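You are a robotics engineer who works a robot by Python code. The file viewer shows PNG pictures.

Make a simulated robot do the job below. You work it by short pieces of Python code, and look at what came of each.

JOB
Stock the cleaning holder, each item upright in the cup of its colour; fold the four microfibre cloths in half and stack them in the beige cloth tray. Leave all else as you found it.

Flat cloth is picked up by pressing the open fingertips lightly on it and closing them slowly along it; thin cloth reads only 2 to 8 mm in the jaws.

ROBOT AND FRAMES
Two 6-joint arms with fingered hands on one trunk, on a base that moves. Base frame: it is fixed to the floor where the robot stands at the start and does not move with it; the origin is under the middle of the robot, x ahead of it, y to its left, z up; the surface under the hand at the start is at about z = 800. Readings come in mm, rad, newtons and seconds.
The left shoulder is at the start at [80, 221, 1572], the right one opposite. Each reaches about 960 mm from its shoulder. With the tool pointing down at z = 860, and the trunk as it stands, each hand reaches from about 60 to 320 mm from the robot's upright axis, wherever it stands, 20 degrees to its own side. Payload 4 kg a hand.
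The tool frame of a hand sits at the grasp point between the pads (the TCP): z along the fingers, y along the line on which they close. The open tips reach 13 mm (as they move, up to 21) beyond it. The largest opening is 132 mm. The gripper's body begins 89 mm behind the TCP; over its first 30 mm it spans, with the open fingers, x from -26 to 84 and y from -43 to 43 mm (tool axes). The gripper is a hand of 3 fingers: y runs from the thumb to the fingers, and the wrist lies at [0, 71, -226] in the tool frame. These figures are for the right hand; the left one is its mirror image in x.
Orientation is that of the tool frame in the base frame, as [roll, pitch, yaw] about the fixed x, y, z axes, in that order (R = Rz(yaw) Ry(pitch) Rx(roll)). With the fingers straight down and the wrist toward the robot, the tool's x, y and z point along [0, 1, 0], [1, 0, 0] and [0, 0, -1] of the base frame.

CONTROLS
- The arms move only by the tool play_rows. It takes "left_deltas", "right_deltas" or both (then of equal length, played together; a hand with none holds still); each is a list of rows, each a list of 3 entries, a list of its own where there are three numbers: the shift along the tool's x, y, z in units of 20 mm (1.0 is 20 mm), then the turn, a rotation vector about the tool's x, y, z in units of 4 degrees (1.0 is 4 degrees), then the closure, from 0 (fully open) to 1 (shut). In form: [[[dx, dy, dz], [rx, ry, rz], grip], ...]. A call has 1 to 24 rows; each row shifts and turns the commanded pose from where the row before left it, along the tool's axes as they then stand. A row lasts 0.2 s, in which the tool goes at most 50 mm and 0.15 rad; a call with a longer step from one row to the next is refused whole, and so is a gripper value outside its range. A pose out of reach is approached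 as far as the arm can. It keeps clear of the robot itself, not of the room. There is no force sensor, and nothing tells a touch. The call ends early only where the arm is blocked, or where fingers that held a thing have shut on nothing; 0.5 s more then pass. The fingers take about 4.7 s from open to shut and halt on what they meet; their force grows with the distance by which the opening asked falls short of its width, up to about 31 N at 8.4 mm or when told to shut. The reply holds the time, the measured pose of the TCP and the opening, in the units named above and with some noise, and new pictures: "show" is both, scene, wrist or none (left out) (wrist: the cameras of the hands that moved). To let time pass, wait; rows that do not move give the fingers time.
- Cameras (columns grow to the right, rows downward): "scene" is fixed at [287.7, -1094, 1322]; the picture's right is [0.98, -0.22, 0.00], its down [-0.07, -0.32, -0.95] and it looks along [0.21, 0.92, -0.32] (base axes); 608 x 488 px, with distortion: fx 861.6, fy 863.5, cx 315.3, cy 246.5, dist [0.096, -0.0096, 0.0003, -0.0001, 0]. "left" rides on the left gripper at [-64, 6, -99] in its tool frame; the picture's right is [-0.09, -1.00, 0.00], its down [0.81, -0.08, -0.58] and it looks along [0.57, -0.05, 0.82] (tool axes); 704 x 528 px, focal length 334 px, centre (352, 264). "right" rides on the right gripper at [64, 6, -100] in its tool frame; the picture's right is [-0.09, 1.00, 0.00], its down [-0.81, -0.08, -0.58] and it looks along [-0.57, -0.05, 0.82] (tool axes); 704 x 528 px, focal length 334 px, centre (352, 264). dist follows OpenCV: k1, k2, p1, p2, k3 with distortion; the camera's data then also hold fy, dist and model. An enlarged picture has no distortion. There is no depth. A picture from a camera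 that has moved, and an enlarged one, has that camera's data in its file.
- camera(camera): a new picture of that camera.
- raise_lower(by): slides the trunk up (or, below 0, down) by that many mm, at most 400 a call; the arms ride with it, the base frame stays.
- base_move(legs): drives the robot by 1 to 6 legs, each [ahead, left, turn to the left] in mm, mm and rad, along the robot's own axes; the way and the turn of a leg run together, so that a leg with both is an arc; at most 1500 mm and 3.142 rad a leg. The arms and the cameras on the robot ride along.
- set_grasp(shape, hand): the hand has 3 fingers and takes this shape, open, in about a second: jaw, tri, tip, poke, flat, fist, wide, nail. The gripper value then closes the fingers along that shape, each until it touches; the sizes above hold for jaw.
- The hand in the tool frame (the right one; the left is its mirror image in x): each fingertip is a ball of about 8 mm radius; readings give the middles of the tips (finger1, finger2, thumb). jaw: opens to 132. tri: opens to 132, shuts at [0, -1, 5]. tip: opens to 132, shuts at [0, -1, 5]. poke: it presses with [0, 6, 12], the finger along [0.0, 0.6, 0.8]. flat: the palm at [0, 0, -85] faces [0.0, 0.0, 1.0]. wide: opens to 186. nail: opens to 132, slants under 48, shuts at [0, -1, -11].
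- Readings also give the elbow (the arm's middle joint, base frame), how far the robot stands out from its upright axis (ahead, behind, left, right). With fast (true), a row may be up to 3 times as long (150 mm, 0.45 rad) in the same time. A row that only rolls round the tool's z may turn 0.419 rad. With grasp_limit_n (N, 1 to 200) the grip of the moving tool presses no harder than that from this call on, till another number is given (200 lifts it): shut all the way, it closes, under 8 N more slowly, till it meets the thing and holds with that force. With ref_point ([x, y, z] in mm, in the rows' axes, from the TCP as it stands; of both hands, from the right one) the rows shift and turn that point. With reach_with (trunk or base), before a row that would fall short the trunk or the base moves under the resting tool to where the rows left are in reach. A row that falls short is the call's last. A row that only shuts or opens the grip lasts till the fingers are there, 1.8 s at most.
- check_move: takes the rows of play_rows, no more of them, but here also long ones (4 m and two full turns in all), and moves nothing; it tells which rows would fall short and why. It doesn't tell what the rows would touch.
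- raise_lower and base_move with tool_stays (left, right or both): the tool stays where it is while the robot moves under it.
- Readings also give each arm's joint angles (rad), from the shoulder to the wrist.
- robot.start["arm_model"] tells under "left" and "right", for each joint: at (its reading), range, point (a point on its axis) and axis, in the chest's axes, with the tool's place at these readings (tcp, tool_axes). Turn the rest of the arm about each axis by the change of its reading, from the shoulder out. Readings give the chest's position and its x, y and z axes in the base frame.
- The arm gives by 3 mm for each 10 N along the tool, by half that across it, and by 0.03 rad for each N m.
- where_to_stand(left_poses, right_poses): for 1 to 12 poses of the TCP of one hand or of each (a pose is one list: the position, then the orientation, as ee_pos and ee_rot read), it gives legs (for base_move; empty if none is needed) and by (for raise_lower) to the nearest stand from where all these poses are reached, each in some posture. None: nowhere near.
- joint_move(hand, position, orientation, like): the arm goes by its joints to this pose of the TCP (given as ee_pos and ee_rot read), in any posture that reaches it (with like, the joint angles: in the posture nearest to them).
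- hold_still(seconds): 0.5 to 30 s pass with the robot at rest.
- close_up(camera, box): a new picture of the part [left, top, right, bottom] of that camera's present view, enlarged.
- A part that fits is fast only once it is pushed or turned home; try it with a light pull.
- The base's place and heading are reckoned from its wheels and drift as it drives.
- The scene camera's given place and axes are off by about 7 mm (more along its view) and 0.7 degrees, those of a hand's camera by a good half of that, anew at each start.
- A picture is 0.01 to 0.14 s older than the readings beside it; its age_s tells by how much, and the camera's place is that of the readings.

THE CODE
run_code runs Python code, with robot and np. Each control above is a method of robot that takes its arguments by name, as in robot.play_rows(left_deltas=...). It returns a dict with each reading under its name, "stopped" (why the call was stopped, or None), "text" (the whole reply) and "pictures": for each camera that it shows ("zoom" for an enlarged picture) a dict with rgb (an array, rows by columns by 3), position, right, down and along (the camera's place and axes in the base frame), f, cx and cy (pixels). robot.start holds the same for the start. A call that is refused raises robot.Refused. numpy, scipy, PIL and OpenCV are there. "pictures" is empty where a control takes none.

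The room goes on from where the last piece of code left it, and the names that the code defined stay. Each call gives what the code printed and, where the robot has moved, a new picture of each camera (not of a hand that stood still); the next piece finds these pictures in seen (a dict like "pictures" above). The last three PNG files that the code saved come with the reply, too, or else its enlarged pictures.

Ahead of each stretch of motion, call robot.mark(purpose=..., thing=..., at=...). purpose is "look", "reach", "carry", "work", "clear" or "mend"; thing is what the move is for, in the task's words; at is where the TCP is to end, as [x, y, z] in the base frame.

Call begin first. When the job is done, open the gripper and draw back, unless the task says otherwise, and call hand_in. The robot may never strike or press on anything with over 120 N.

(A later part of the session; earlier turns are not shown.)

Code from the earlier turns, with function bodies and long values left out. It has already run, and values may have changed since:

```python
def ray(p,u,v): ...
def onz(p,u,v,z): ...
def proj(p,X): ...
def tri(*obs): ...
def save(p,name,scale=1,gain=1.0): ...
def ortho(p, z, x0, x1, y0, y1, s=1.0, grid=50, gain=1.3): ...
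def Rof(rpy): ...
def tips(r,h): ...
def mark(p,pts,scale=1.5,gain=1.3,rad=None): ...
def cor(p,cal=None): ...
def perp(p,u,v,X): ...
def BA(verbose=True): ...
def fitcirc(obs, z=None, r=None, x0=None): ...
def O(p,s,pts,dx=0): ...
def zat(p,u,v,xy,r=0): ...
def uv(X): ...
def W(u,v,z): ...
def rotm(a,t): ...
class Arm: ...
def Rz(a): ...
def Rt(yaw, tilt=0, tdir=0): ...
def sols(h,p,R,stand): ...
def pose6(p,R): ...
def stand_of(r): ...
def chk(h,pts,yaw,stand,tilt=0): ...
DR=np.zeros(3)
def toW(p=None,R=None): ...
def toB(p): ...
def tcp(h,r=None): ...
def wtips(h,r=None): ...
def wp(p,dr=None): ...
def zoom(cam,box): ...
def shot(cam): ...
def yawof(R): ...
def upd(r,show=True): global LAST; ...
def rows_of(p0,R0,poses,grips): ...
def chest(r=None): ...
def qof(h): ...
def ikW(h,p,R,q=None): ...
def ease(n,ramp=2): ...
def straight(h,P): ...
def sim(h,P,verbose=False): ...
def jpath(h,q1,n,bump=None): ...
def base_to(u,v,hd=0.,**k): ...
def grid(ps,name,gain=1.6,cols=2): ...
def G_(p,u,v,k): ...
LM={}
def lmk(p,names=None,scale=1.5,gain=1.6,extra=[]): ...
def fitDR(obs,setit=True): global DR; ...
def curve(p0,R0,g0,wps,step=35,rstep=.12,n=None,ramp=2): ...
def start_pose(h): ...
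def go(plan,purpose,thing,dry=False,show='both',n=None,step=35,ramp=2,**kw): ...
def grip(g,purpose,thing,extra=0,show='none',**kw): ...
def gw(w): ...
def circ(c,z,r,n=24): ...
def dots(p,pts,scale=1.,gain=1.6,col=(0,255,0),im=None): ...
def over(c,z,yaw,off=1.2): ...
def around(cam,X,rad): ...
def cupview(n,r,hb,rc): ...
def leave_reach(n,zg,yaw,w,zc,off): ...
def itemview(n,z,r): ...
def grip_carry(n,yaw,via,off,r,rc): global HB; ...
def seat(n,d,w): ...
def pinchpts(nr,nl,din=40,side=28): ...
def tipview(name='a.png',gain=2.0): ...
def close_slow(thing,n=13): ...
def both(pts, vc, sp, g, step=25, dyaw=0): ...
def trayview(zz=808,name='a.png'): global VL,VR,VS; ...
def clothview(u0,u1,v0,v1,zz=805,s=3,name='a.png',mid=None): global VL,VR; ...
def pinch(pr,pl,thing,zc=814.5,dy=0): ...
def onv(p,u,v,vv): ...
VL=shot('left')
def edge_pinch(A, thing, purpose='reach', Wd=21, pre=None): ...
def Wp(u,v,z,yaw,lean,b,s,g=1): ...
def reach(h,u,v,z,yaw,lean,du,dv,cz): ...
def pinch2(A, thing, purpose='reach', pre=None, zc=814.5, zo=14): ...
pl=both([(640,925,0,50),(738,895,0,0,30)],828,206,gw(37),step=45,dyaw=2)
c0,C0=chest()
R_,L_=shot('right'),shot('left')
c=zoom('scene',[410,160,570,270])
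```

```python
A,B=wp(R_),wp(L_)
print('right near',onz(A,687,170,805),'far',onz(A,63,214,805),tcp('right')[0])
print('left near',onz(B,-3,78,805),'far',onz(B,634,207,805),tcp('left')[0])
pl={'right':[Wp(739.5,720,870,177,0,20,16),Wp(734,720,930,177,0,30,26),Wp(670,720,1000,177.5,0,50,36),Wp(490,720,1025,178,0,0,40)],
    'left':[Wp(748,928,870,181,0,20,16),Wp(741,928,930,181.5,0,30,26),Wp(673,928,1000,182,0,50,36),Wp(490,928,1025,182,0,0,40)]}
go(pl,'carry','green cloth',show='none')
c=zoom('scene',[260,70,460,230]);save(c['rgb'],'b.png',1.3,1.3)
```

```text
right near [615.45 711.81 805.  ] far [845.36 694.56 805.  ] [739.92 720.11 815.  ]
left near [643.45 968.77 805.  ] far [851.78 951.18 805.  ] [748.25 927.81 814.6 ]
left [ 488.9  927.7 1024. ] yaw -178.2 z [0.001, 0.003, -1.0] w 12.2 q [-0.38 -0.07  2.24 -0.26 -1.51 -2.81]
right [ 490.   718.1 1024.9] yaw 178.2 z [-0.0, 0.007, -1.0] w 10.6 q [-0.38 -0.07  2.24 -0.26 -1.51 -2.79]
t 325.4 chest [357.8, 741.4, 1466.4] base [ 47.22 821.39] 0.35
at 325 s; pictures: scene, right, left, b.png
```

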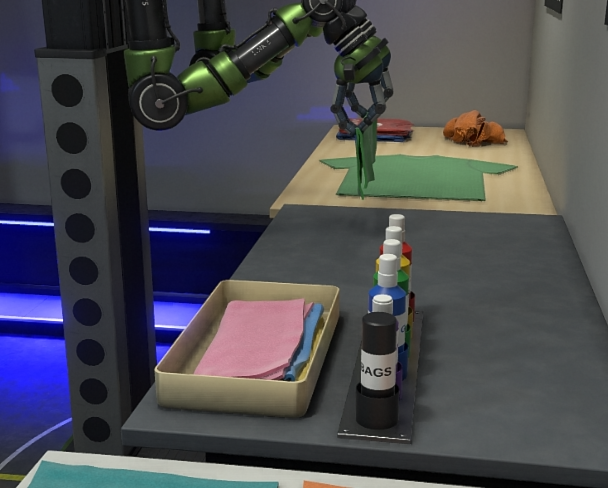

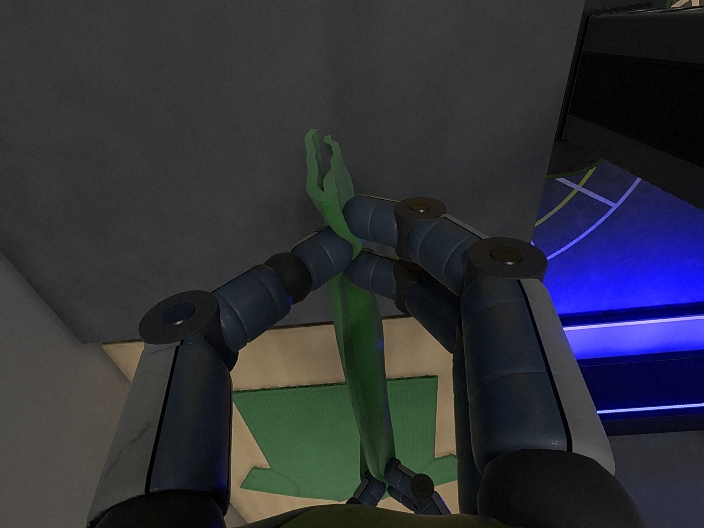

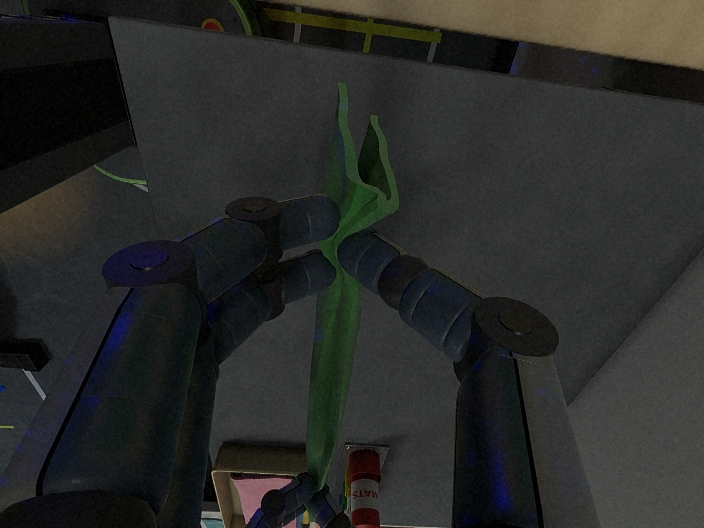

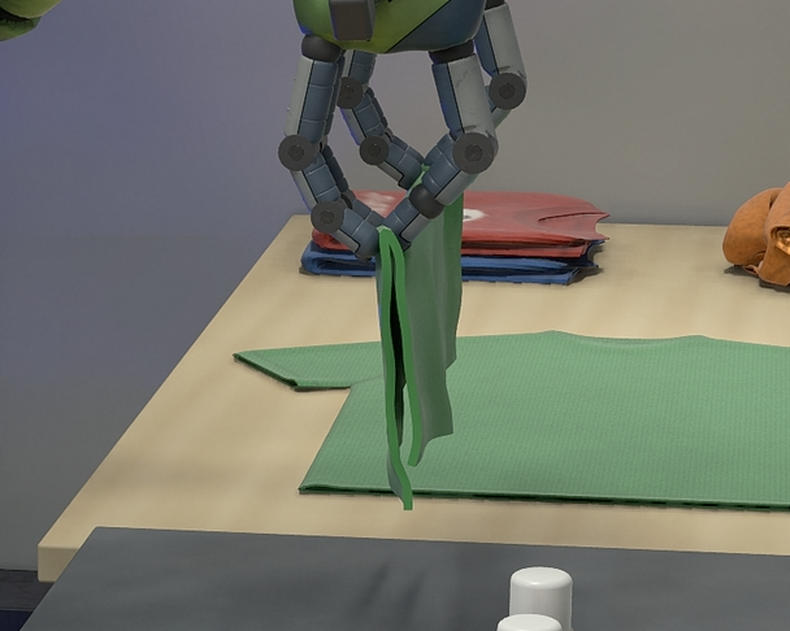

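```python
robot.mark(purpose='carry',thing='green cloth',at=toB((480,55,1025)).round(1).tolist())
r=base_to(36,162)
R_,L_=shot('right'),shot('left')
c=zoom('scene',[210,180,430,356]);save(c['rgb'],'a.png',1.5,1.3)
a=zoom('left',[300,65,430,235]);b=zoom('right',[275,105,395,245]);grid([a,b],'b.png',2.2)
```

```text
leg [ -13.26 -659.35] -0.006168600260549828
left [ 477.   251.7 1024.1] yaw -179.1 z [0.002, 0.003, -1.0] w 12.2 q [-0.38 -0.07  2.24 -0.26 -1.51 -2.81]
right [ 474.7   42.1 1024.4] yaw 177.2 z [0.001, 0.007, -1.0] w 10.6 q [-0.38 -0.07  2.24 -0.26 -1.51 -2.79]
t 329.7 chest [96.0, 124.7, 1466.4] base [ 33.96 151.26] -0.74
at 330 s; pictures: scene, right, left, a.png, b.png
```

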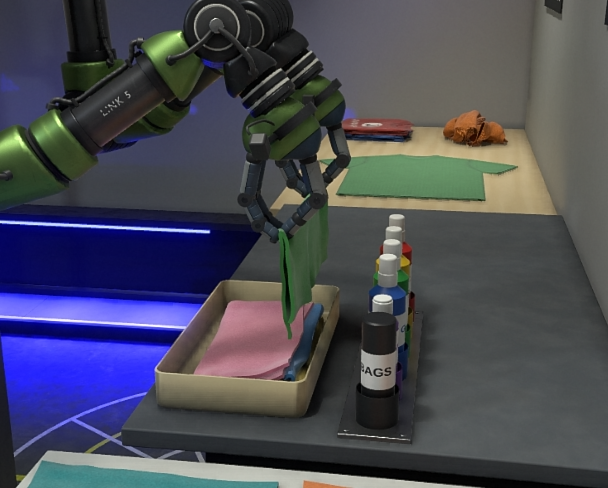

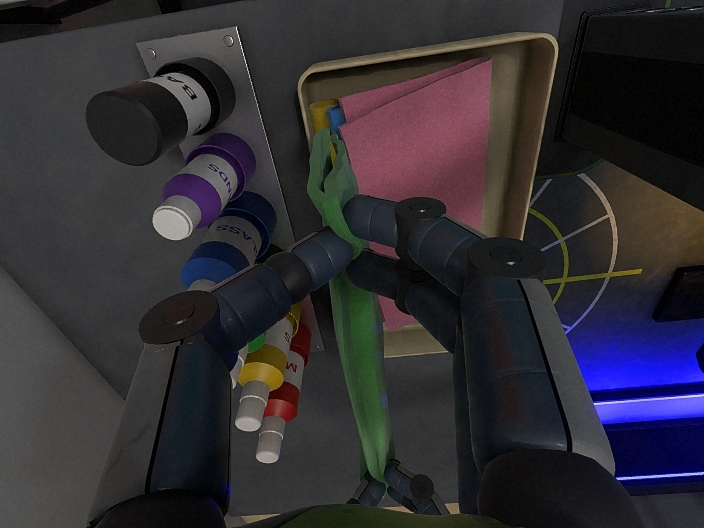

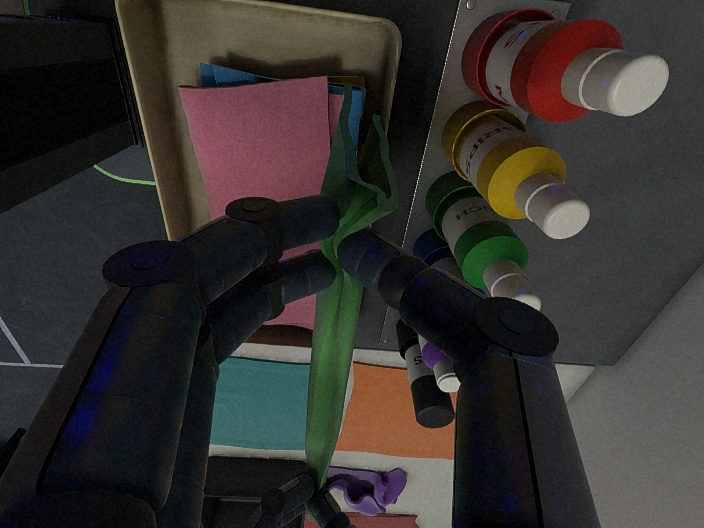

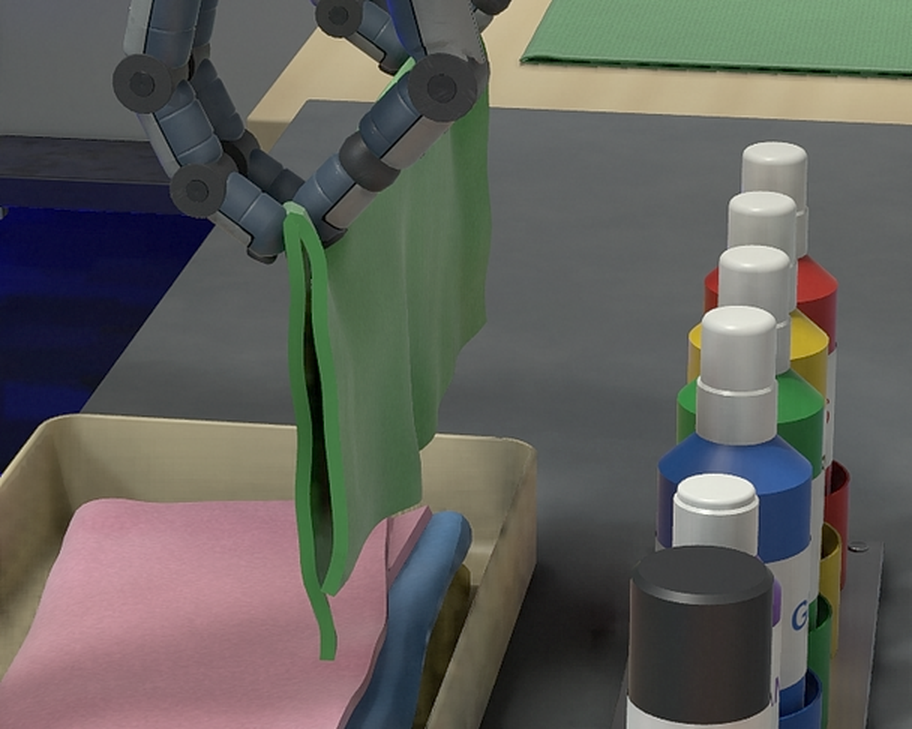

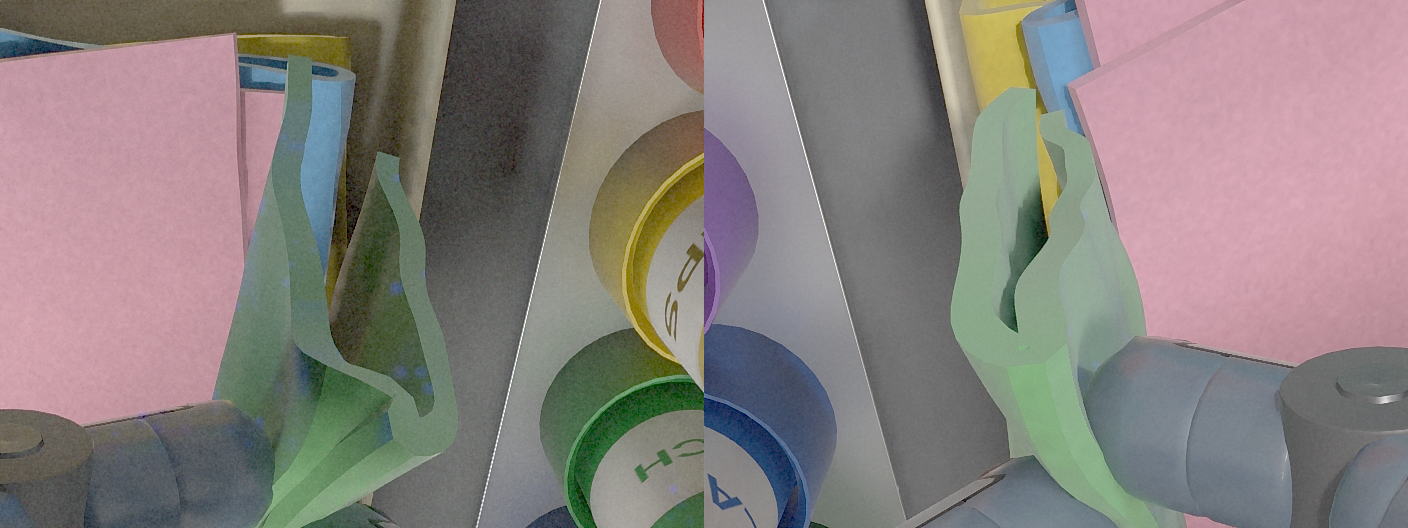

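```python
fitDR([(R_,228,41,LM['screwA']),(R_,236,27,LM['plA']),(R_,151,54,LM['screwB']),(R_,135,43,LM['plB']),(R_,317,348,LM['screwC']),(L_,386,341,LM['screwA']),(L_,470,5,LM['screwC'])])
for p in (a,b):p['dr']=DR.copy()
print(tcp('right')[0],tcp('left')[0],a['rgb'].shape,b['rgb'].shape)
A,B,S=wp(a),wp(b),wp(c)
print('R near',tri((B,1052-704,113),(S,327/1.5,658/1.5)),'far',tri((B,1020-704,89),(S,332/1.5,594/1.5)))
print('L far',tri((A,387,154),(S,484/1.5,322/1.5)),'near (z=915)',onz(A,299,57,915))
print('pink L top',tri((A,236,35),(S,387/1.5,519/1.5)),'pink R top',onz(B,1068-704,86,857))
```

```text
DR [-7.59  6.37] 0.76 res [0.35 0.44 0.49 0.63 1.04 1.43 1.03]
[ 476.9    52.23 1024.4 ] [ 478.02  261.83 1024.1 ] (528, 704, 3) (528, 704, 3)
R near (array([484.4 ,  45.  , 889.26]), [0.5, 0.5]) far (array([487.57,  34.59, 914.27]), [0.1, 0.1])
L far (array([494.36, 287.85, 912.36]), [0.7, 0.7]) near (z=915) [475.26 302.39 915.  ]
pink L top (array([458.81, 295.78, 831.34]), [0.8, 0.8]) pink R top [483.28  48.24 857.  ]
at 330 s; pictures: none, as the robot has not moved
```

```python
pl={'right':[Wp(478,53,993,178,0,6,16),Wp(471,53,971,178,0,8,14),Wp(458,55,954,178,-2,8,15),Wp(442,57,935,178,-4,12,16),Wp(409,60,893,178,-8,0,17)],
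    'left':[Wp(477,261,977,182,0,6,22),Wp(474,261,955,182,0,8,14),Wp(455,263,944,182,-2,8,15),Wp(433,265,928,182,-4,12,16),Wp(396,268,888,182,-8,0,17)]}
go(pl,'carry','green cloth',show='none')
trayview(850)
```

```text
left [395.6 268.8 888.5] yaw -178.2 z [0.139, 0.001, -0.99] w 11.8 q [-0.55 -0.46  2.11 -0.52 -0.97 -2.4 ]
right [408.7  60.9 892.8] yaw 177.9 z [0.139, -0.002, -0.99] w 10.6 q [-0.58 -0.4   2.08 -0.52 -1.01 -2.41]
t 333.2 chest [95.2, 126.1, 1466.4] base [ 35.64 158.96] -0.41
at 333 s; pictures: scene, right, left, a.png, b.png
```

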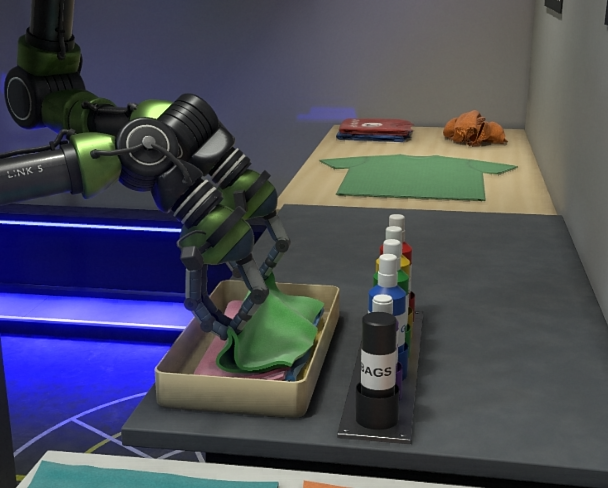

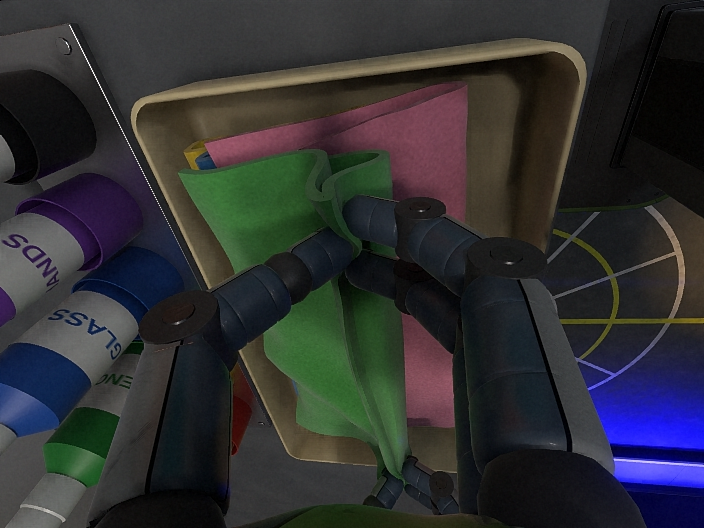

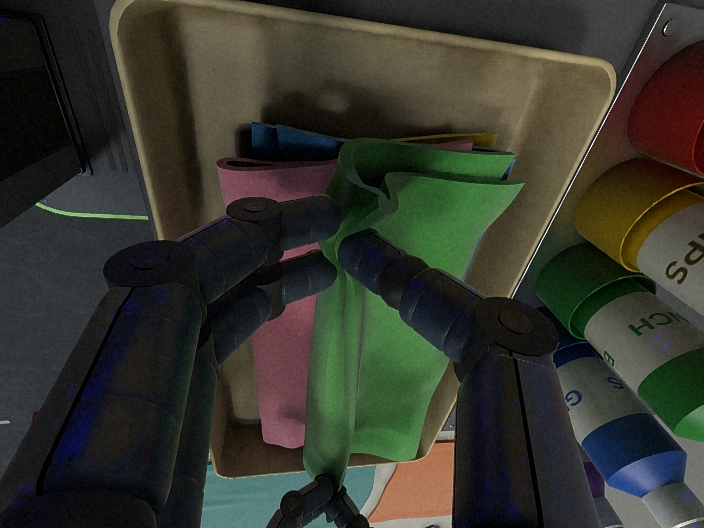

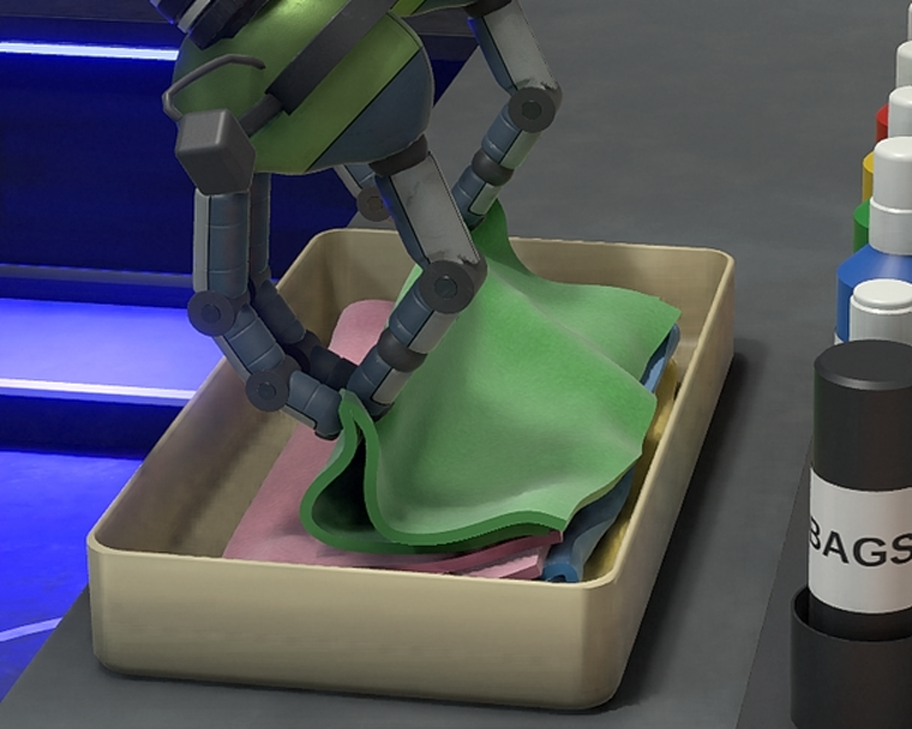

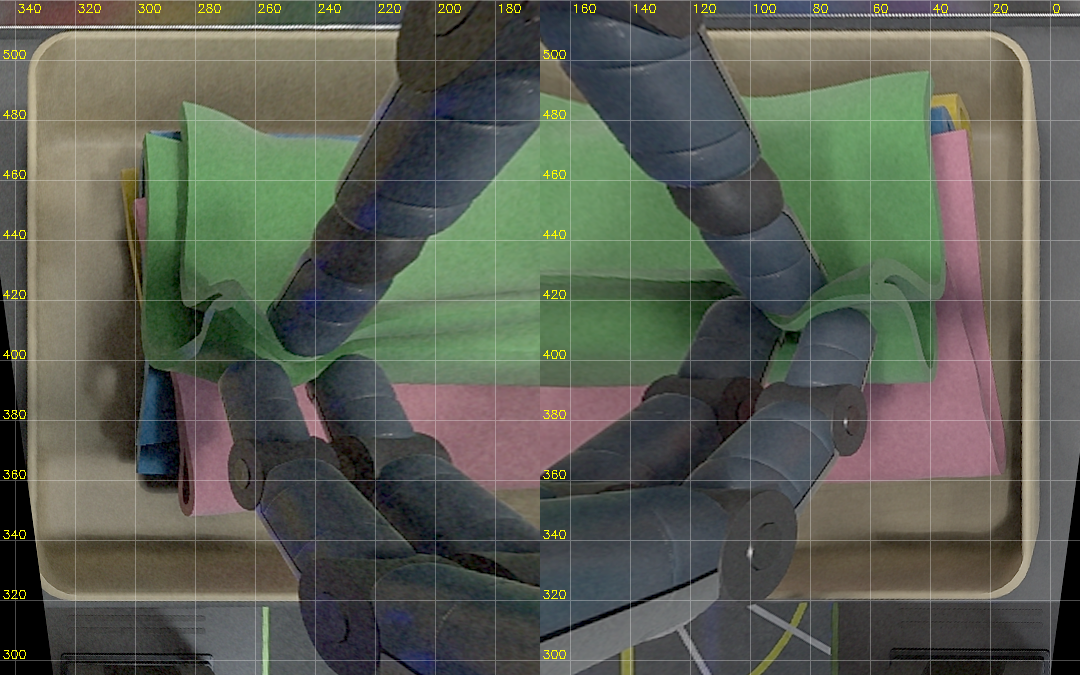

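```python
pl={'right':[Wp(394,58,880,178,-15,8,11),Wp(384,57,864,178,-22,0,10)],
    'left':[Wp(382,266,876,182,-15,8,11),Wp(373,265,862,182,-20,0,10)]}
go(pl,'carry','green cloth',show='none')
pl={'right':[Wp(386,57,864,178,-22,0,3,gw(22))],'left':[Wp(376,265,862.5,182,-20,0,3,gw(24))]}
go(pl,'clear','green cloth',show='none')
tipview('c.png')
pl={'right':[Wp(362,57,869,178,-5,5,9,gw(22)),Wp(361,57,895,178,0,12,16,gw(22)),Wp(385,57,945,178,0,0,26,gw(28))],
    'left':[Wp(355,265,869,182,-5,5,9,gw(24)),Wp(355,265,895,182,0,12,16,gw(24)),Wp(385,265,945,182,0,0,26,gw(28))]}
go(pl,'clear','green cloth',show='none')
trayview(846)
```

```text
left [372.8 264.6 861.9] yaw -177.6 z [0.342, -0.003, -0.94] w 11.5 q [-0.79 -0.57  2.01 -0.98 -0.87 -1.86]
right [383.5  56.6 864.6] yaw 177.8 z [0.372, 0.006, -0.928] w 10.2 q [-0.78 -0.55  2.   -1.01 -0.84 -1.85]
t 335.1 chest [94.7, 126.4, 1466.5] base [ 35.64 158.96] -0.41
left [375.8 265.  862.3] yaw -178.0 z [0.341, 0.004, -0.94] w 23.7 q [-0.77 -0.56  2.01 -0.97 -0.86 -1.89]
right [385.8  56.8 863.9] yaw 178.0 z [0.373, -0.002, -0.928] w 21.1 q [-0.78 -0.54  1.99 -1.01 -0.84 -1.86]
t 336.9 chest [94.7, 126.3, 1466.4] base [ 35.55 158.92] -0.41
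left [385.2 265.8 944.9] yaw -177.8 z [0.001, -0.004, -1.0] w 27.2 q [-0.52 -0.39  2.26 -0.36 -1.27 -2.58]
right [385.2  57.1 945.3] yaw 177.9 z [0.007, -0.002, -1.0] w 26.6 q [-0.55 -0.37  2.25 -0.38 -1.28 -2.56]
t 339.3 chest [95.2, 126.2, 1466.4] base [ 35.55 158.92] -0.41
at 339 s; pictures: scene, right, left, c.png, a.png, b.png
```

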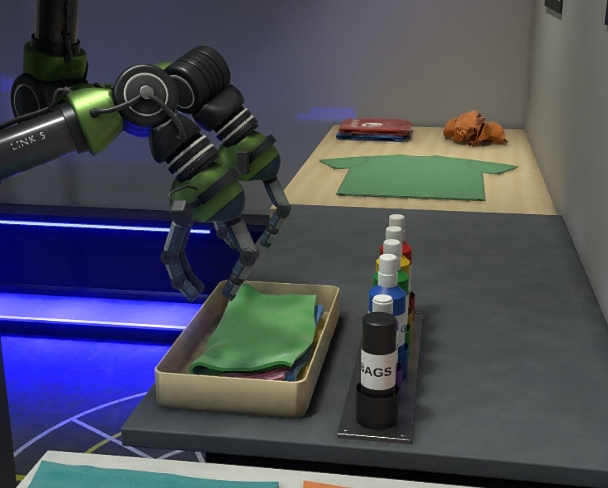

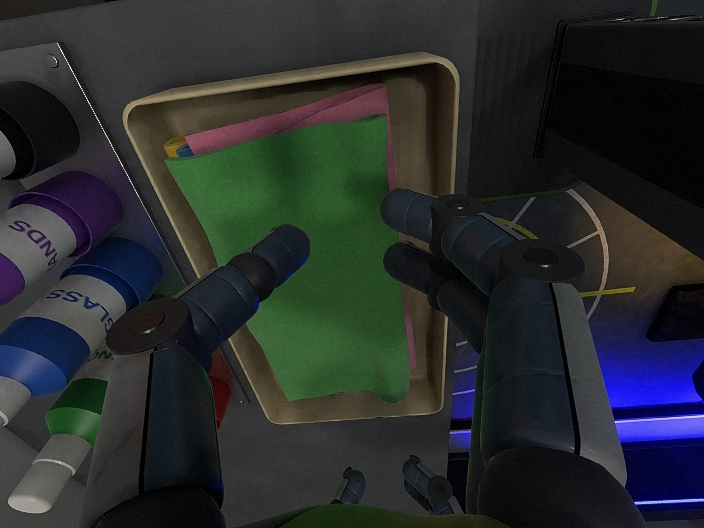

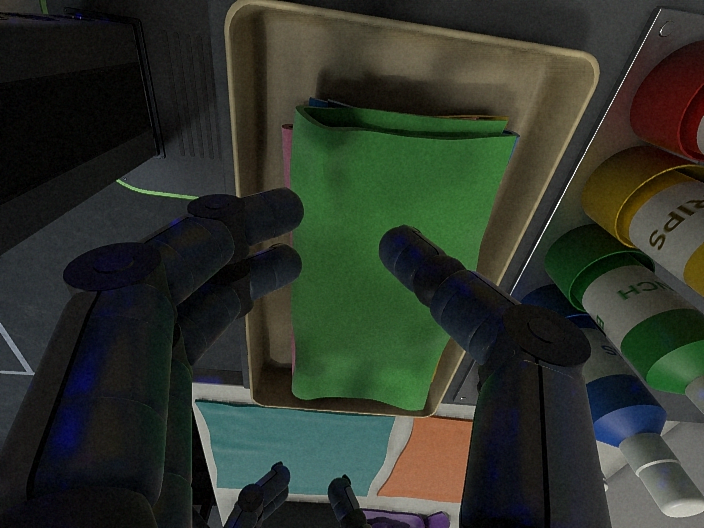

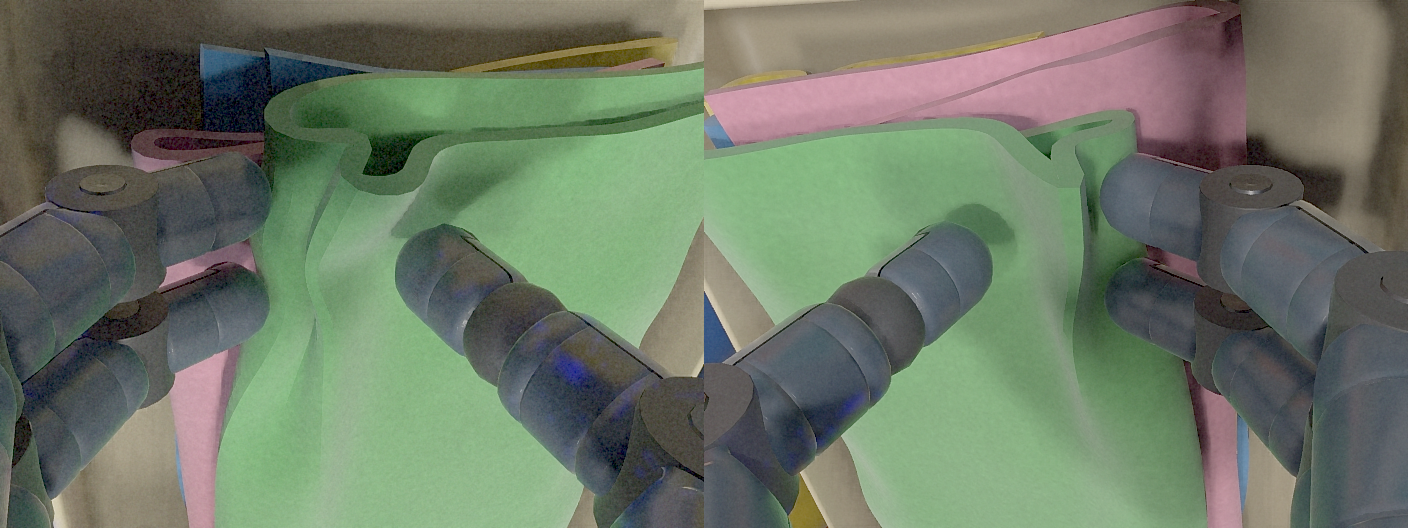

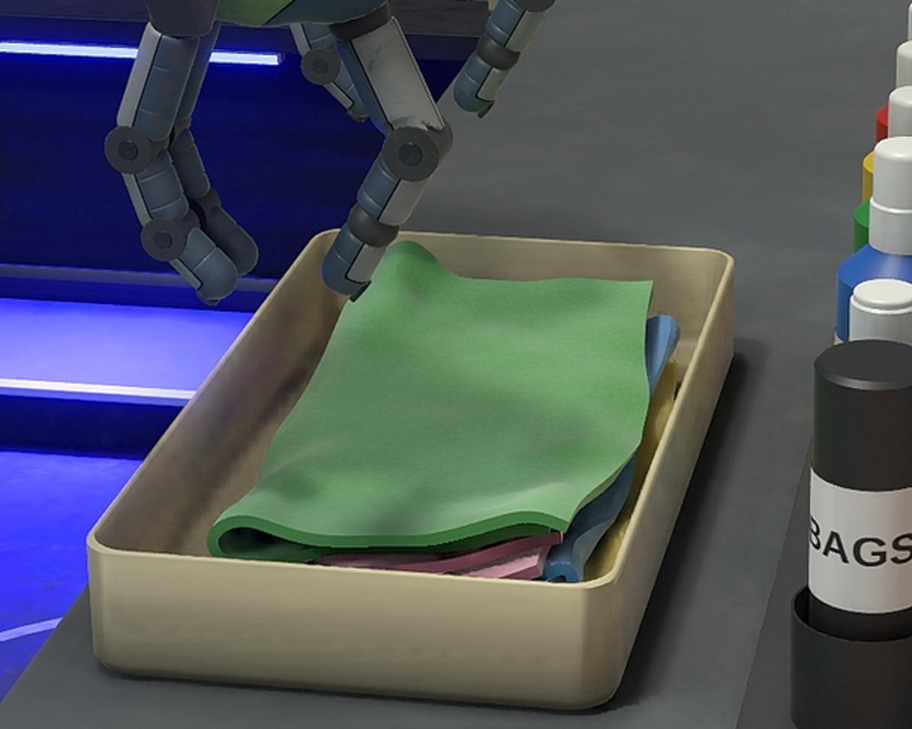

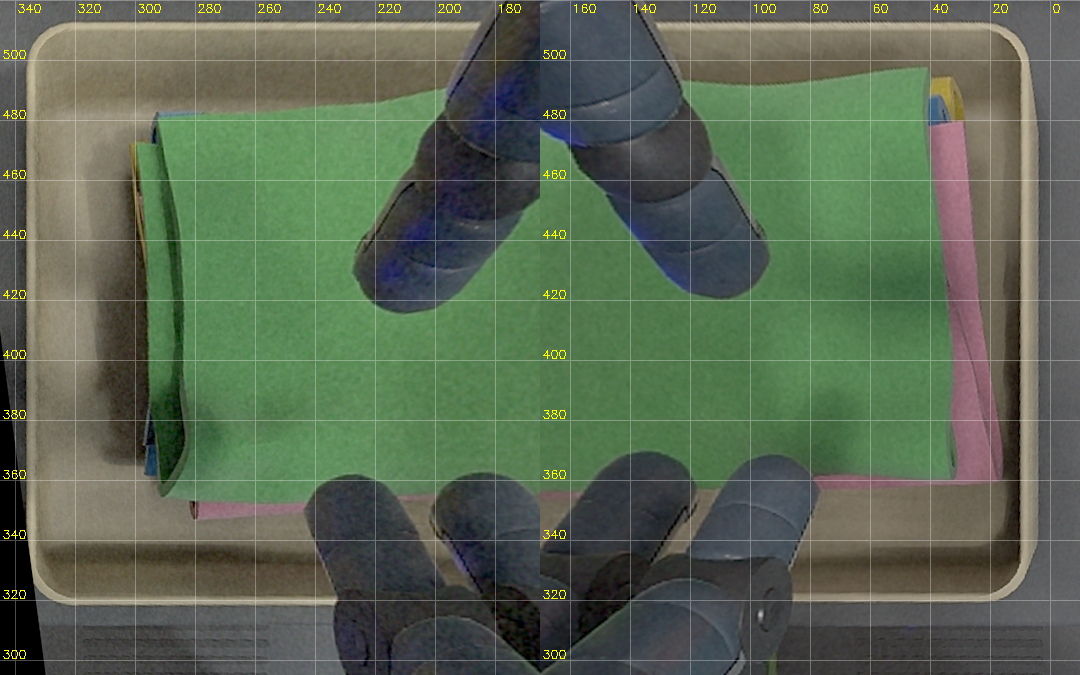

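```python
print('left loop',tri((wp(VL),330,127),(wp(VS),405/1.5,243/1.5)),onv(VS,405/1.5,243/1.5,288),'right loop',onv(VS,235/1.5,516/1.5,33),'right far',onv(VS,555/1.5,515/1.5,36),'mid',onv(VS,470/1.5,390/1.5,160))
c=zoom('scene',[235,335,325,400]);save(c['rgb'],'a.png',1.5,1.3)
a=zoom('left',[270,70,540,200]);b=zoom('right',[150,70,400,210]);grid([a,b],'b.png',2.2)
```

```text
left loop (array([373.07, 286.79, 864.15]), [1.7, 1.7]) [370.98 288.   863.67] right loop [370.13  33.   855.49] right far [484.82  36.   862.96] mid [427.35 160.   853.32]
at 339 s; pictures: a.png, b.png
```

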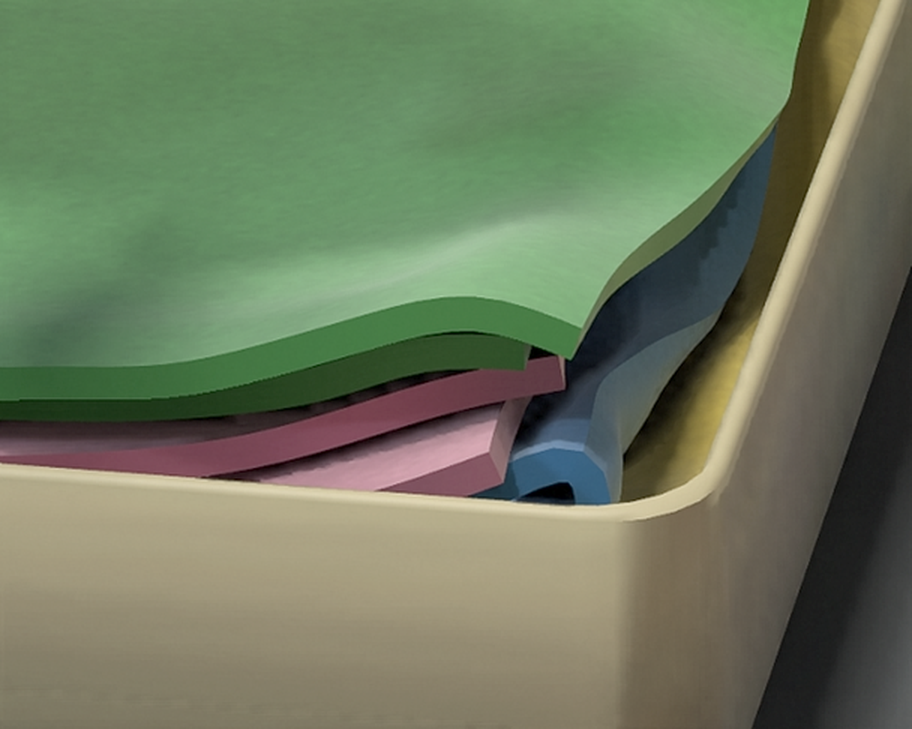

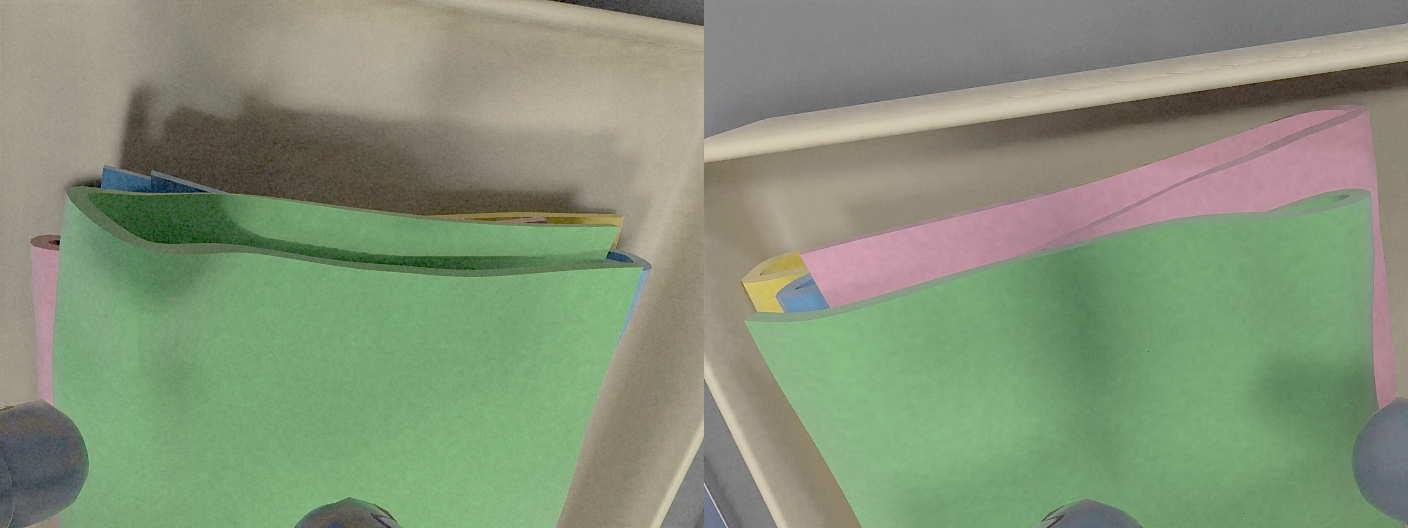

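```python
go({'left':[Wp(398,276,880,182,0,10,22,gw(28)),Wp(394,276,866,182,0,4,9,gw(28)),Wp(386,276,856,182,0,0,7,gw(28))]},'work','green cloth',show='none')
pl={'left':[Wp(388,276,890,182,0,15,16,gw(30)),Wp(385,285,950,183,0,25,26,gw(70)),Wp(372,305,1005,184,0,0,26,0)],
    'right':[Wp(380,45,975,177,0,15,12,gw(70)),Wp(372,20,1005,176,0,0,14,0)]}
C=go(pl,'clear','cloth tray',dry=True)
go(pl,'clear','cloth tray',show='none')
VS=zoom('scene',[130,190,450,446]);save(VS['rgb'],'a.png',1.6,1.2)
VR,VL=shot('right'),shot('left')
save(np.hstack([ortho(wp(VL),846,295,520,165,345,3,20,1.7),ortho(wp(VR),846,295,520,-10,170,3,20,1.7)]),'b.png')
```

```text
left [386.1 275.7 855.9] yaw -178.0 z [0.001, 0.005, -1.0] w 27.5 q [-0.48 -0.41  2.02 -0.39 -1.01 -2.51]
right [385.   57.2 945. ] yaw 177.9 z [0.006, -0.004, -1.0] w 26.6 q [-0.55 -0.37  2.25 -0.39 -1.28 -2.56]
t 341.7 chest [95.2, 126.2, 1466.5] base [ 35.64 158.96] -0.41
left rows 22 bad [] margin 0.11
right rows 22 bad [] margin 0.12
left [ 372.4  305.1 1004.5] yaw -176.1 z [0.002, -0.005, -1.0] w 131.2 q [-0.39 -0.42  2.46 -0.29 -1.4  -2.72]
right [ 372.4   19.7 1005. ] yaw 176.1 z [-0.003, 0.004, -1.0] w 131.5 q [-0.43 -0.4   2.45 -0.31 -1.42 -2.71]
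t 346.4 chest [95.0, 126.2, 1466.4] base [ 35.55 158.92] -0.41
at 346 s; pictures: scene, right, left, a.png, b.png
```

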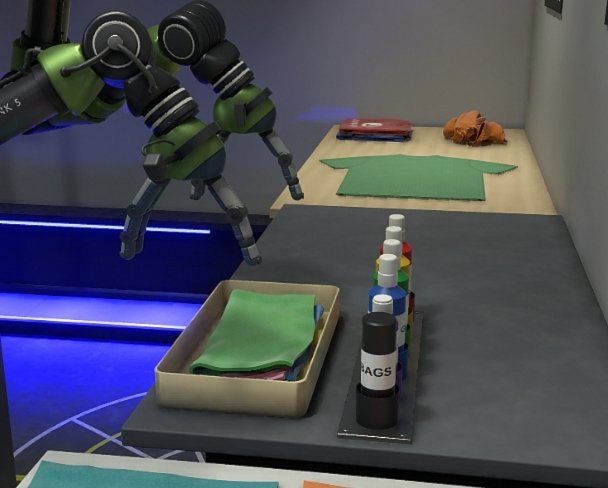

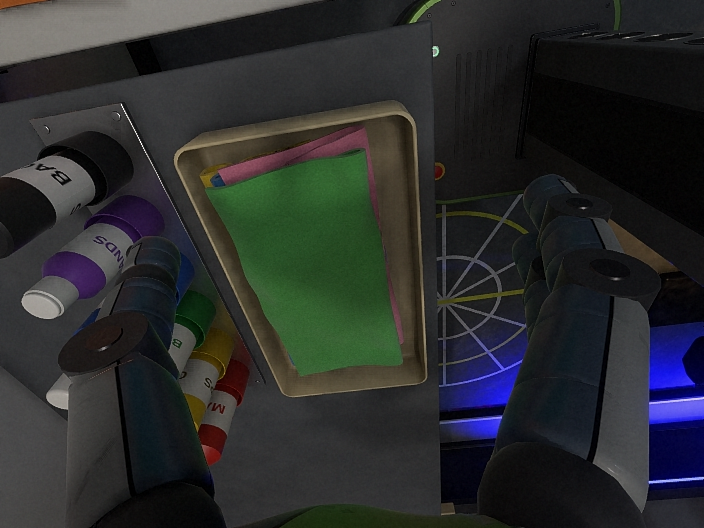

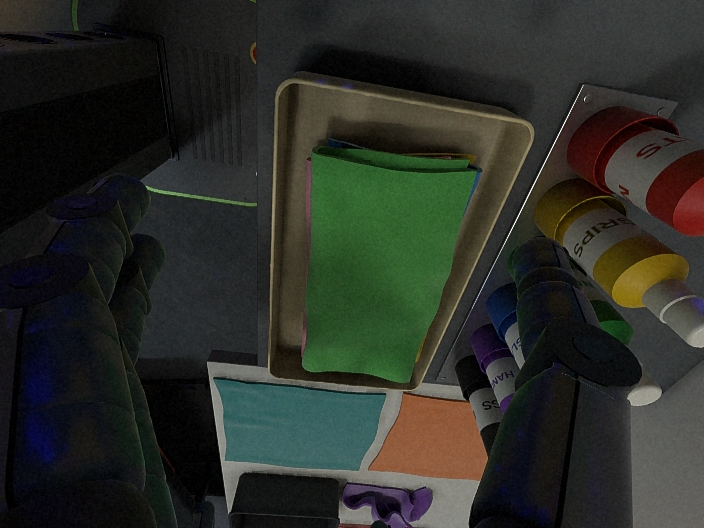

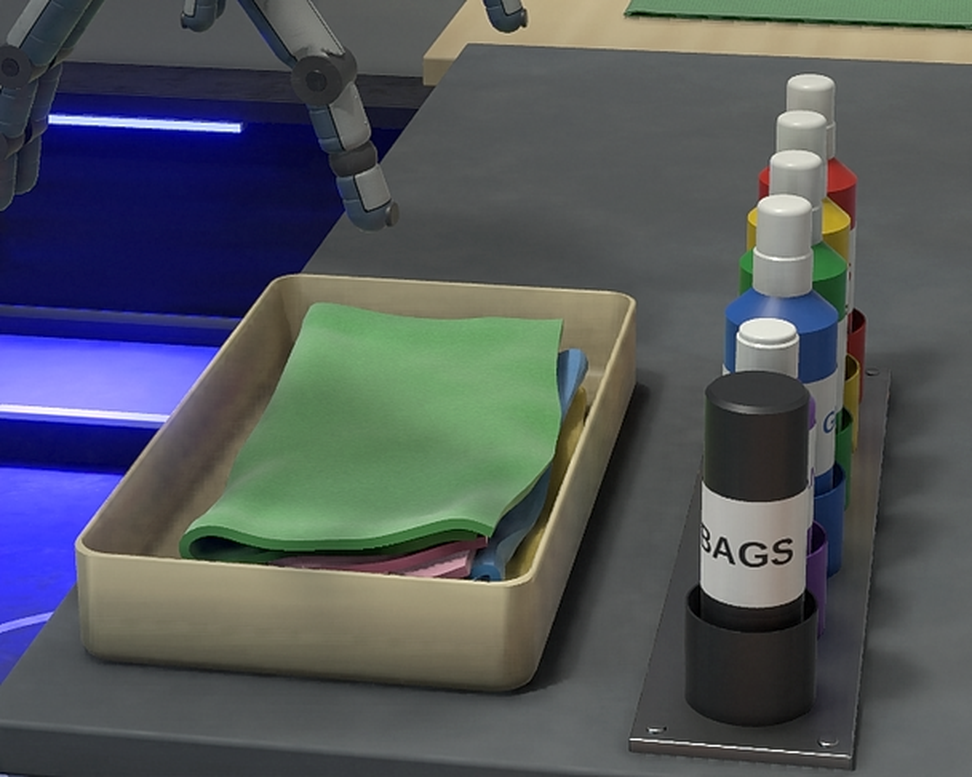

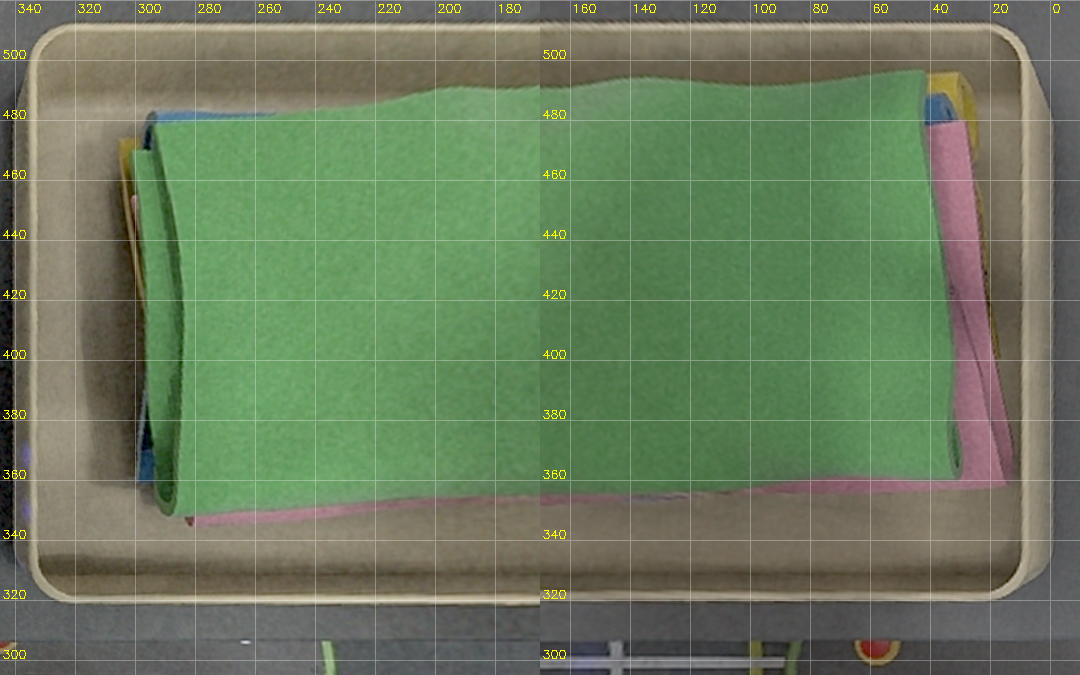

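```python
s0=robot.start['pictures']['scene']['rgb'];s1=shot('scene')['rgb']
save(np.hstack([s0,s1]),'a.png',1.2,1.1)
a=zoom('right',[0,90,270,480]);b=zoom('left',[440,70,704,470]);grid([a,b],'b.png',2.0)
```

```text
at 346 s; pictures: a.png, b.png
```

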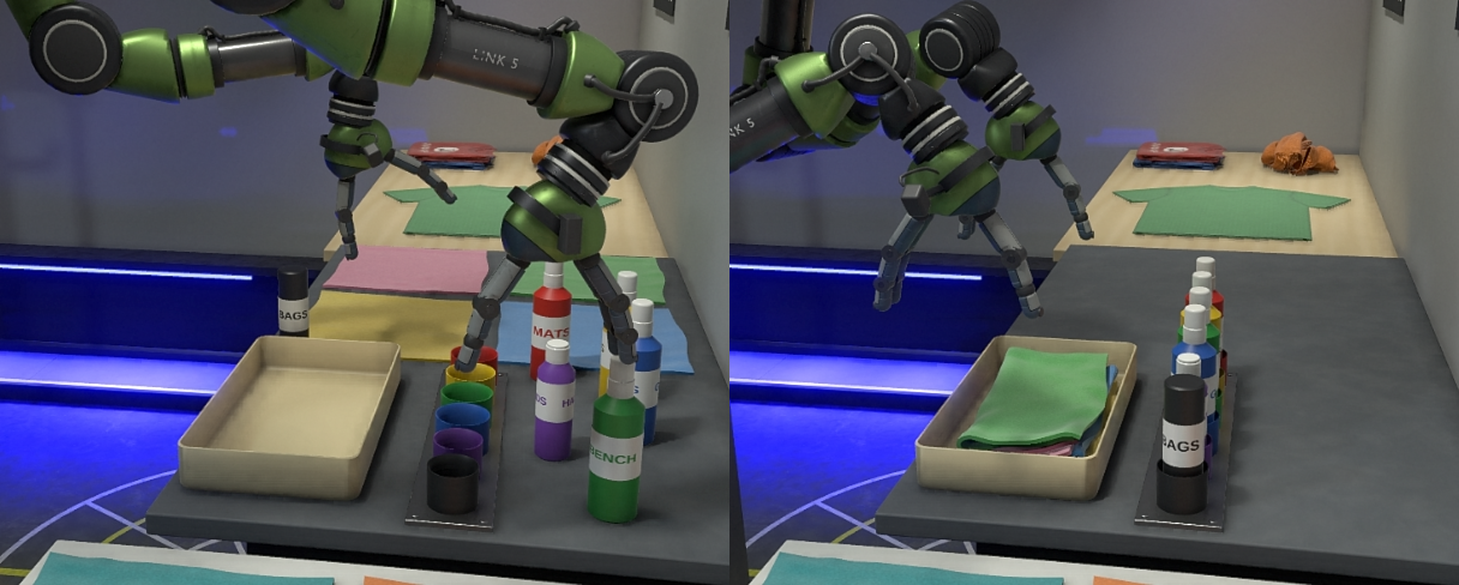

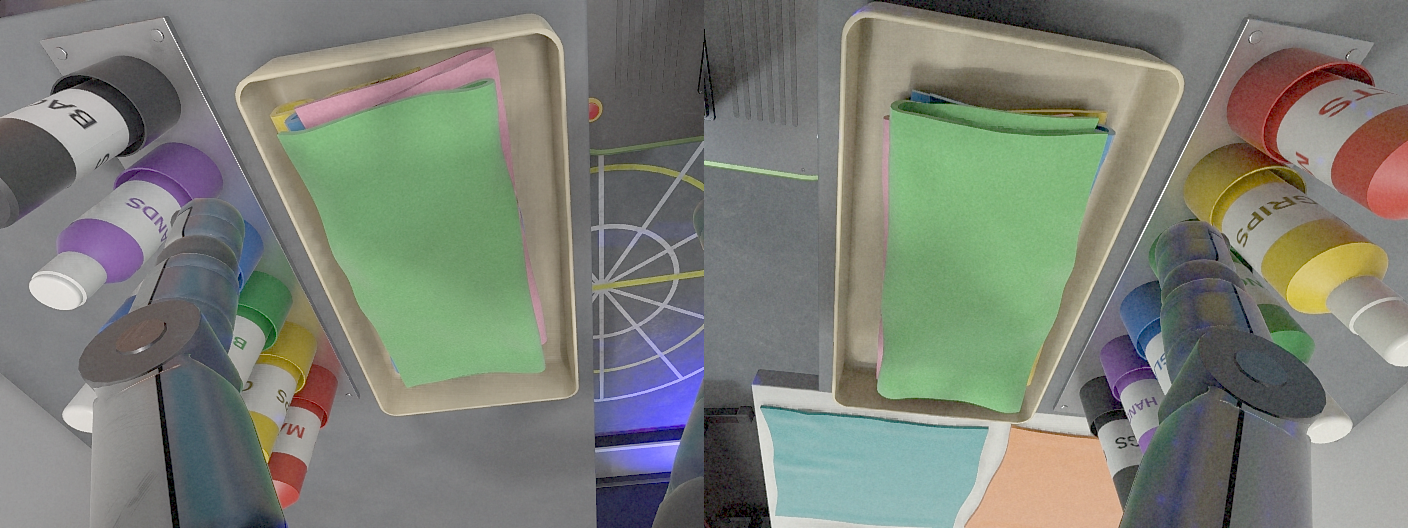

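Request:
hand_in()

```text
Handed in.
```

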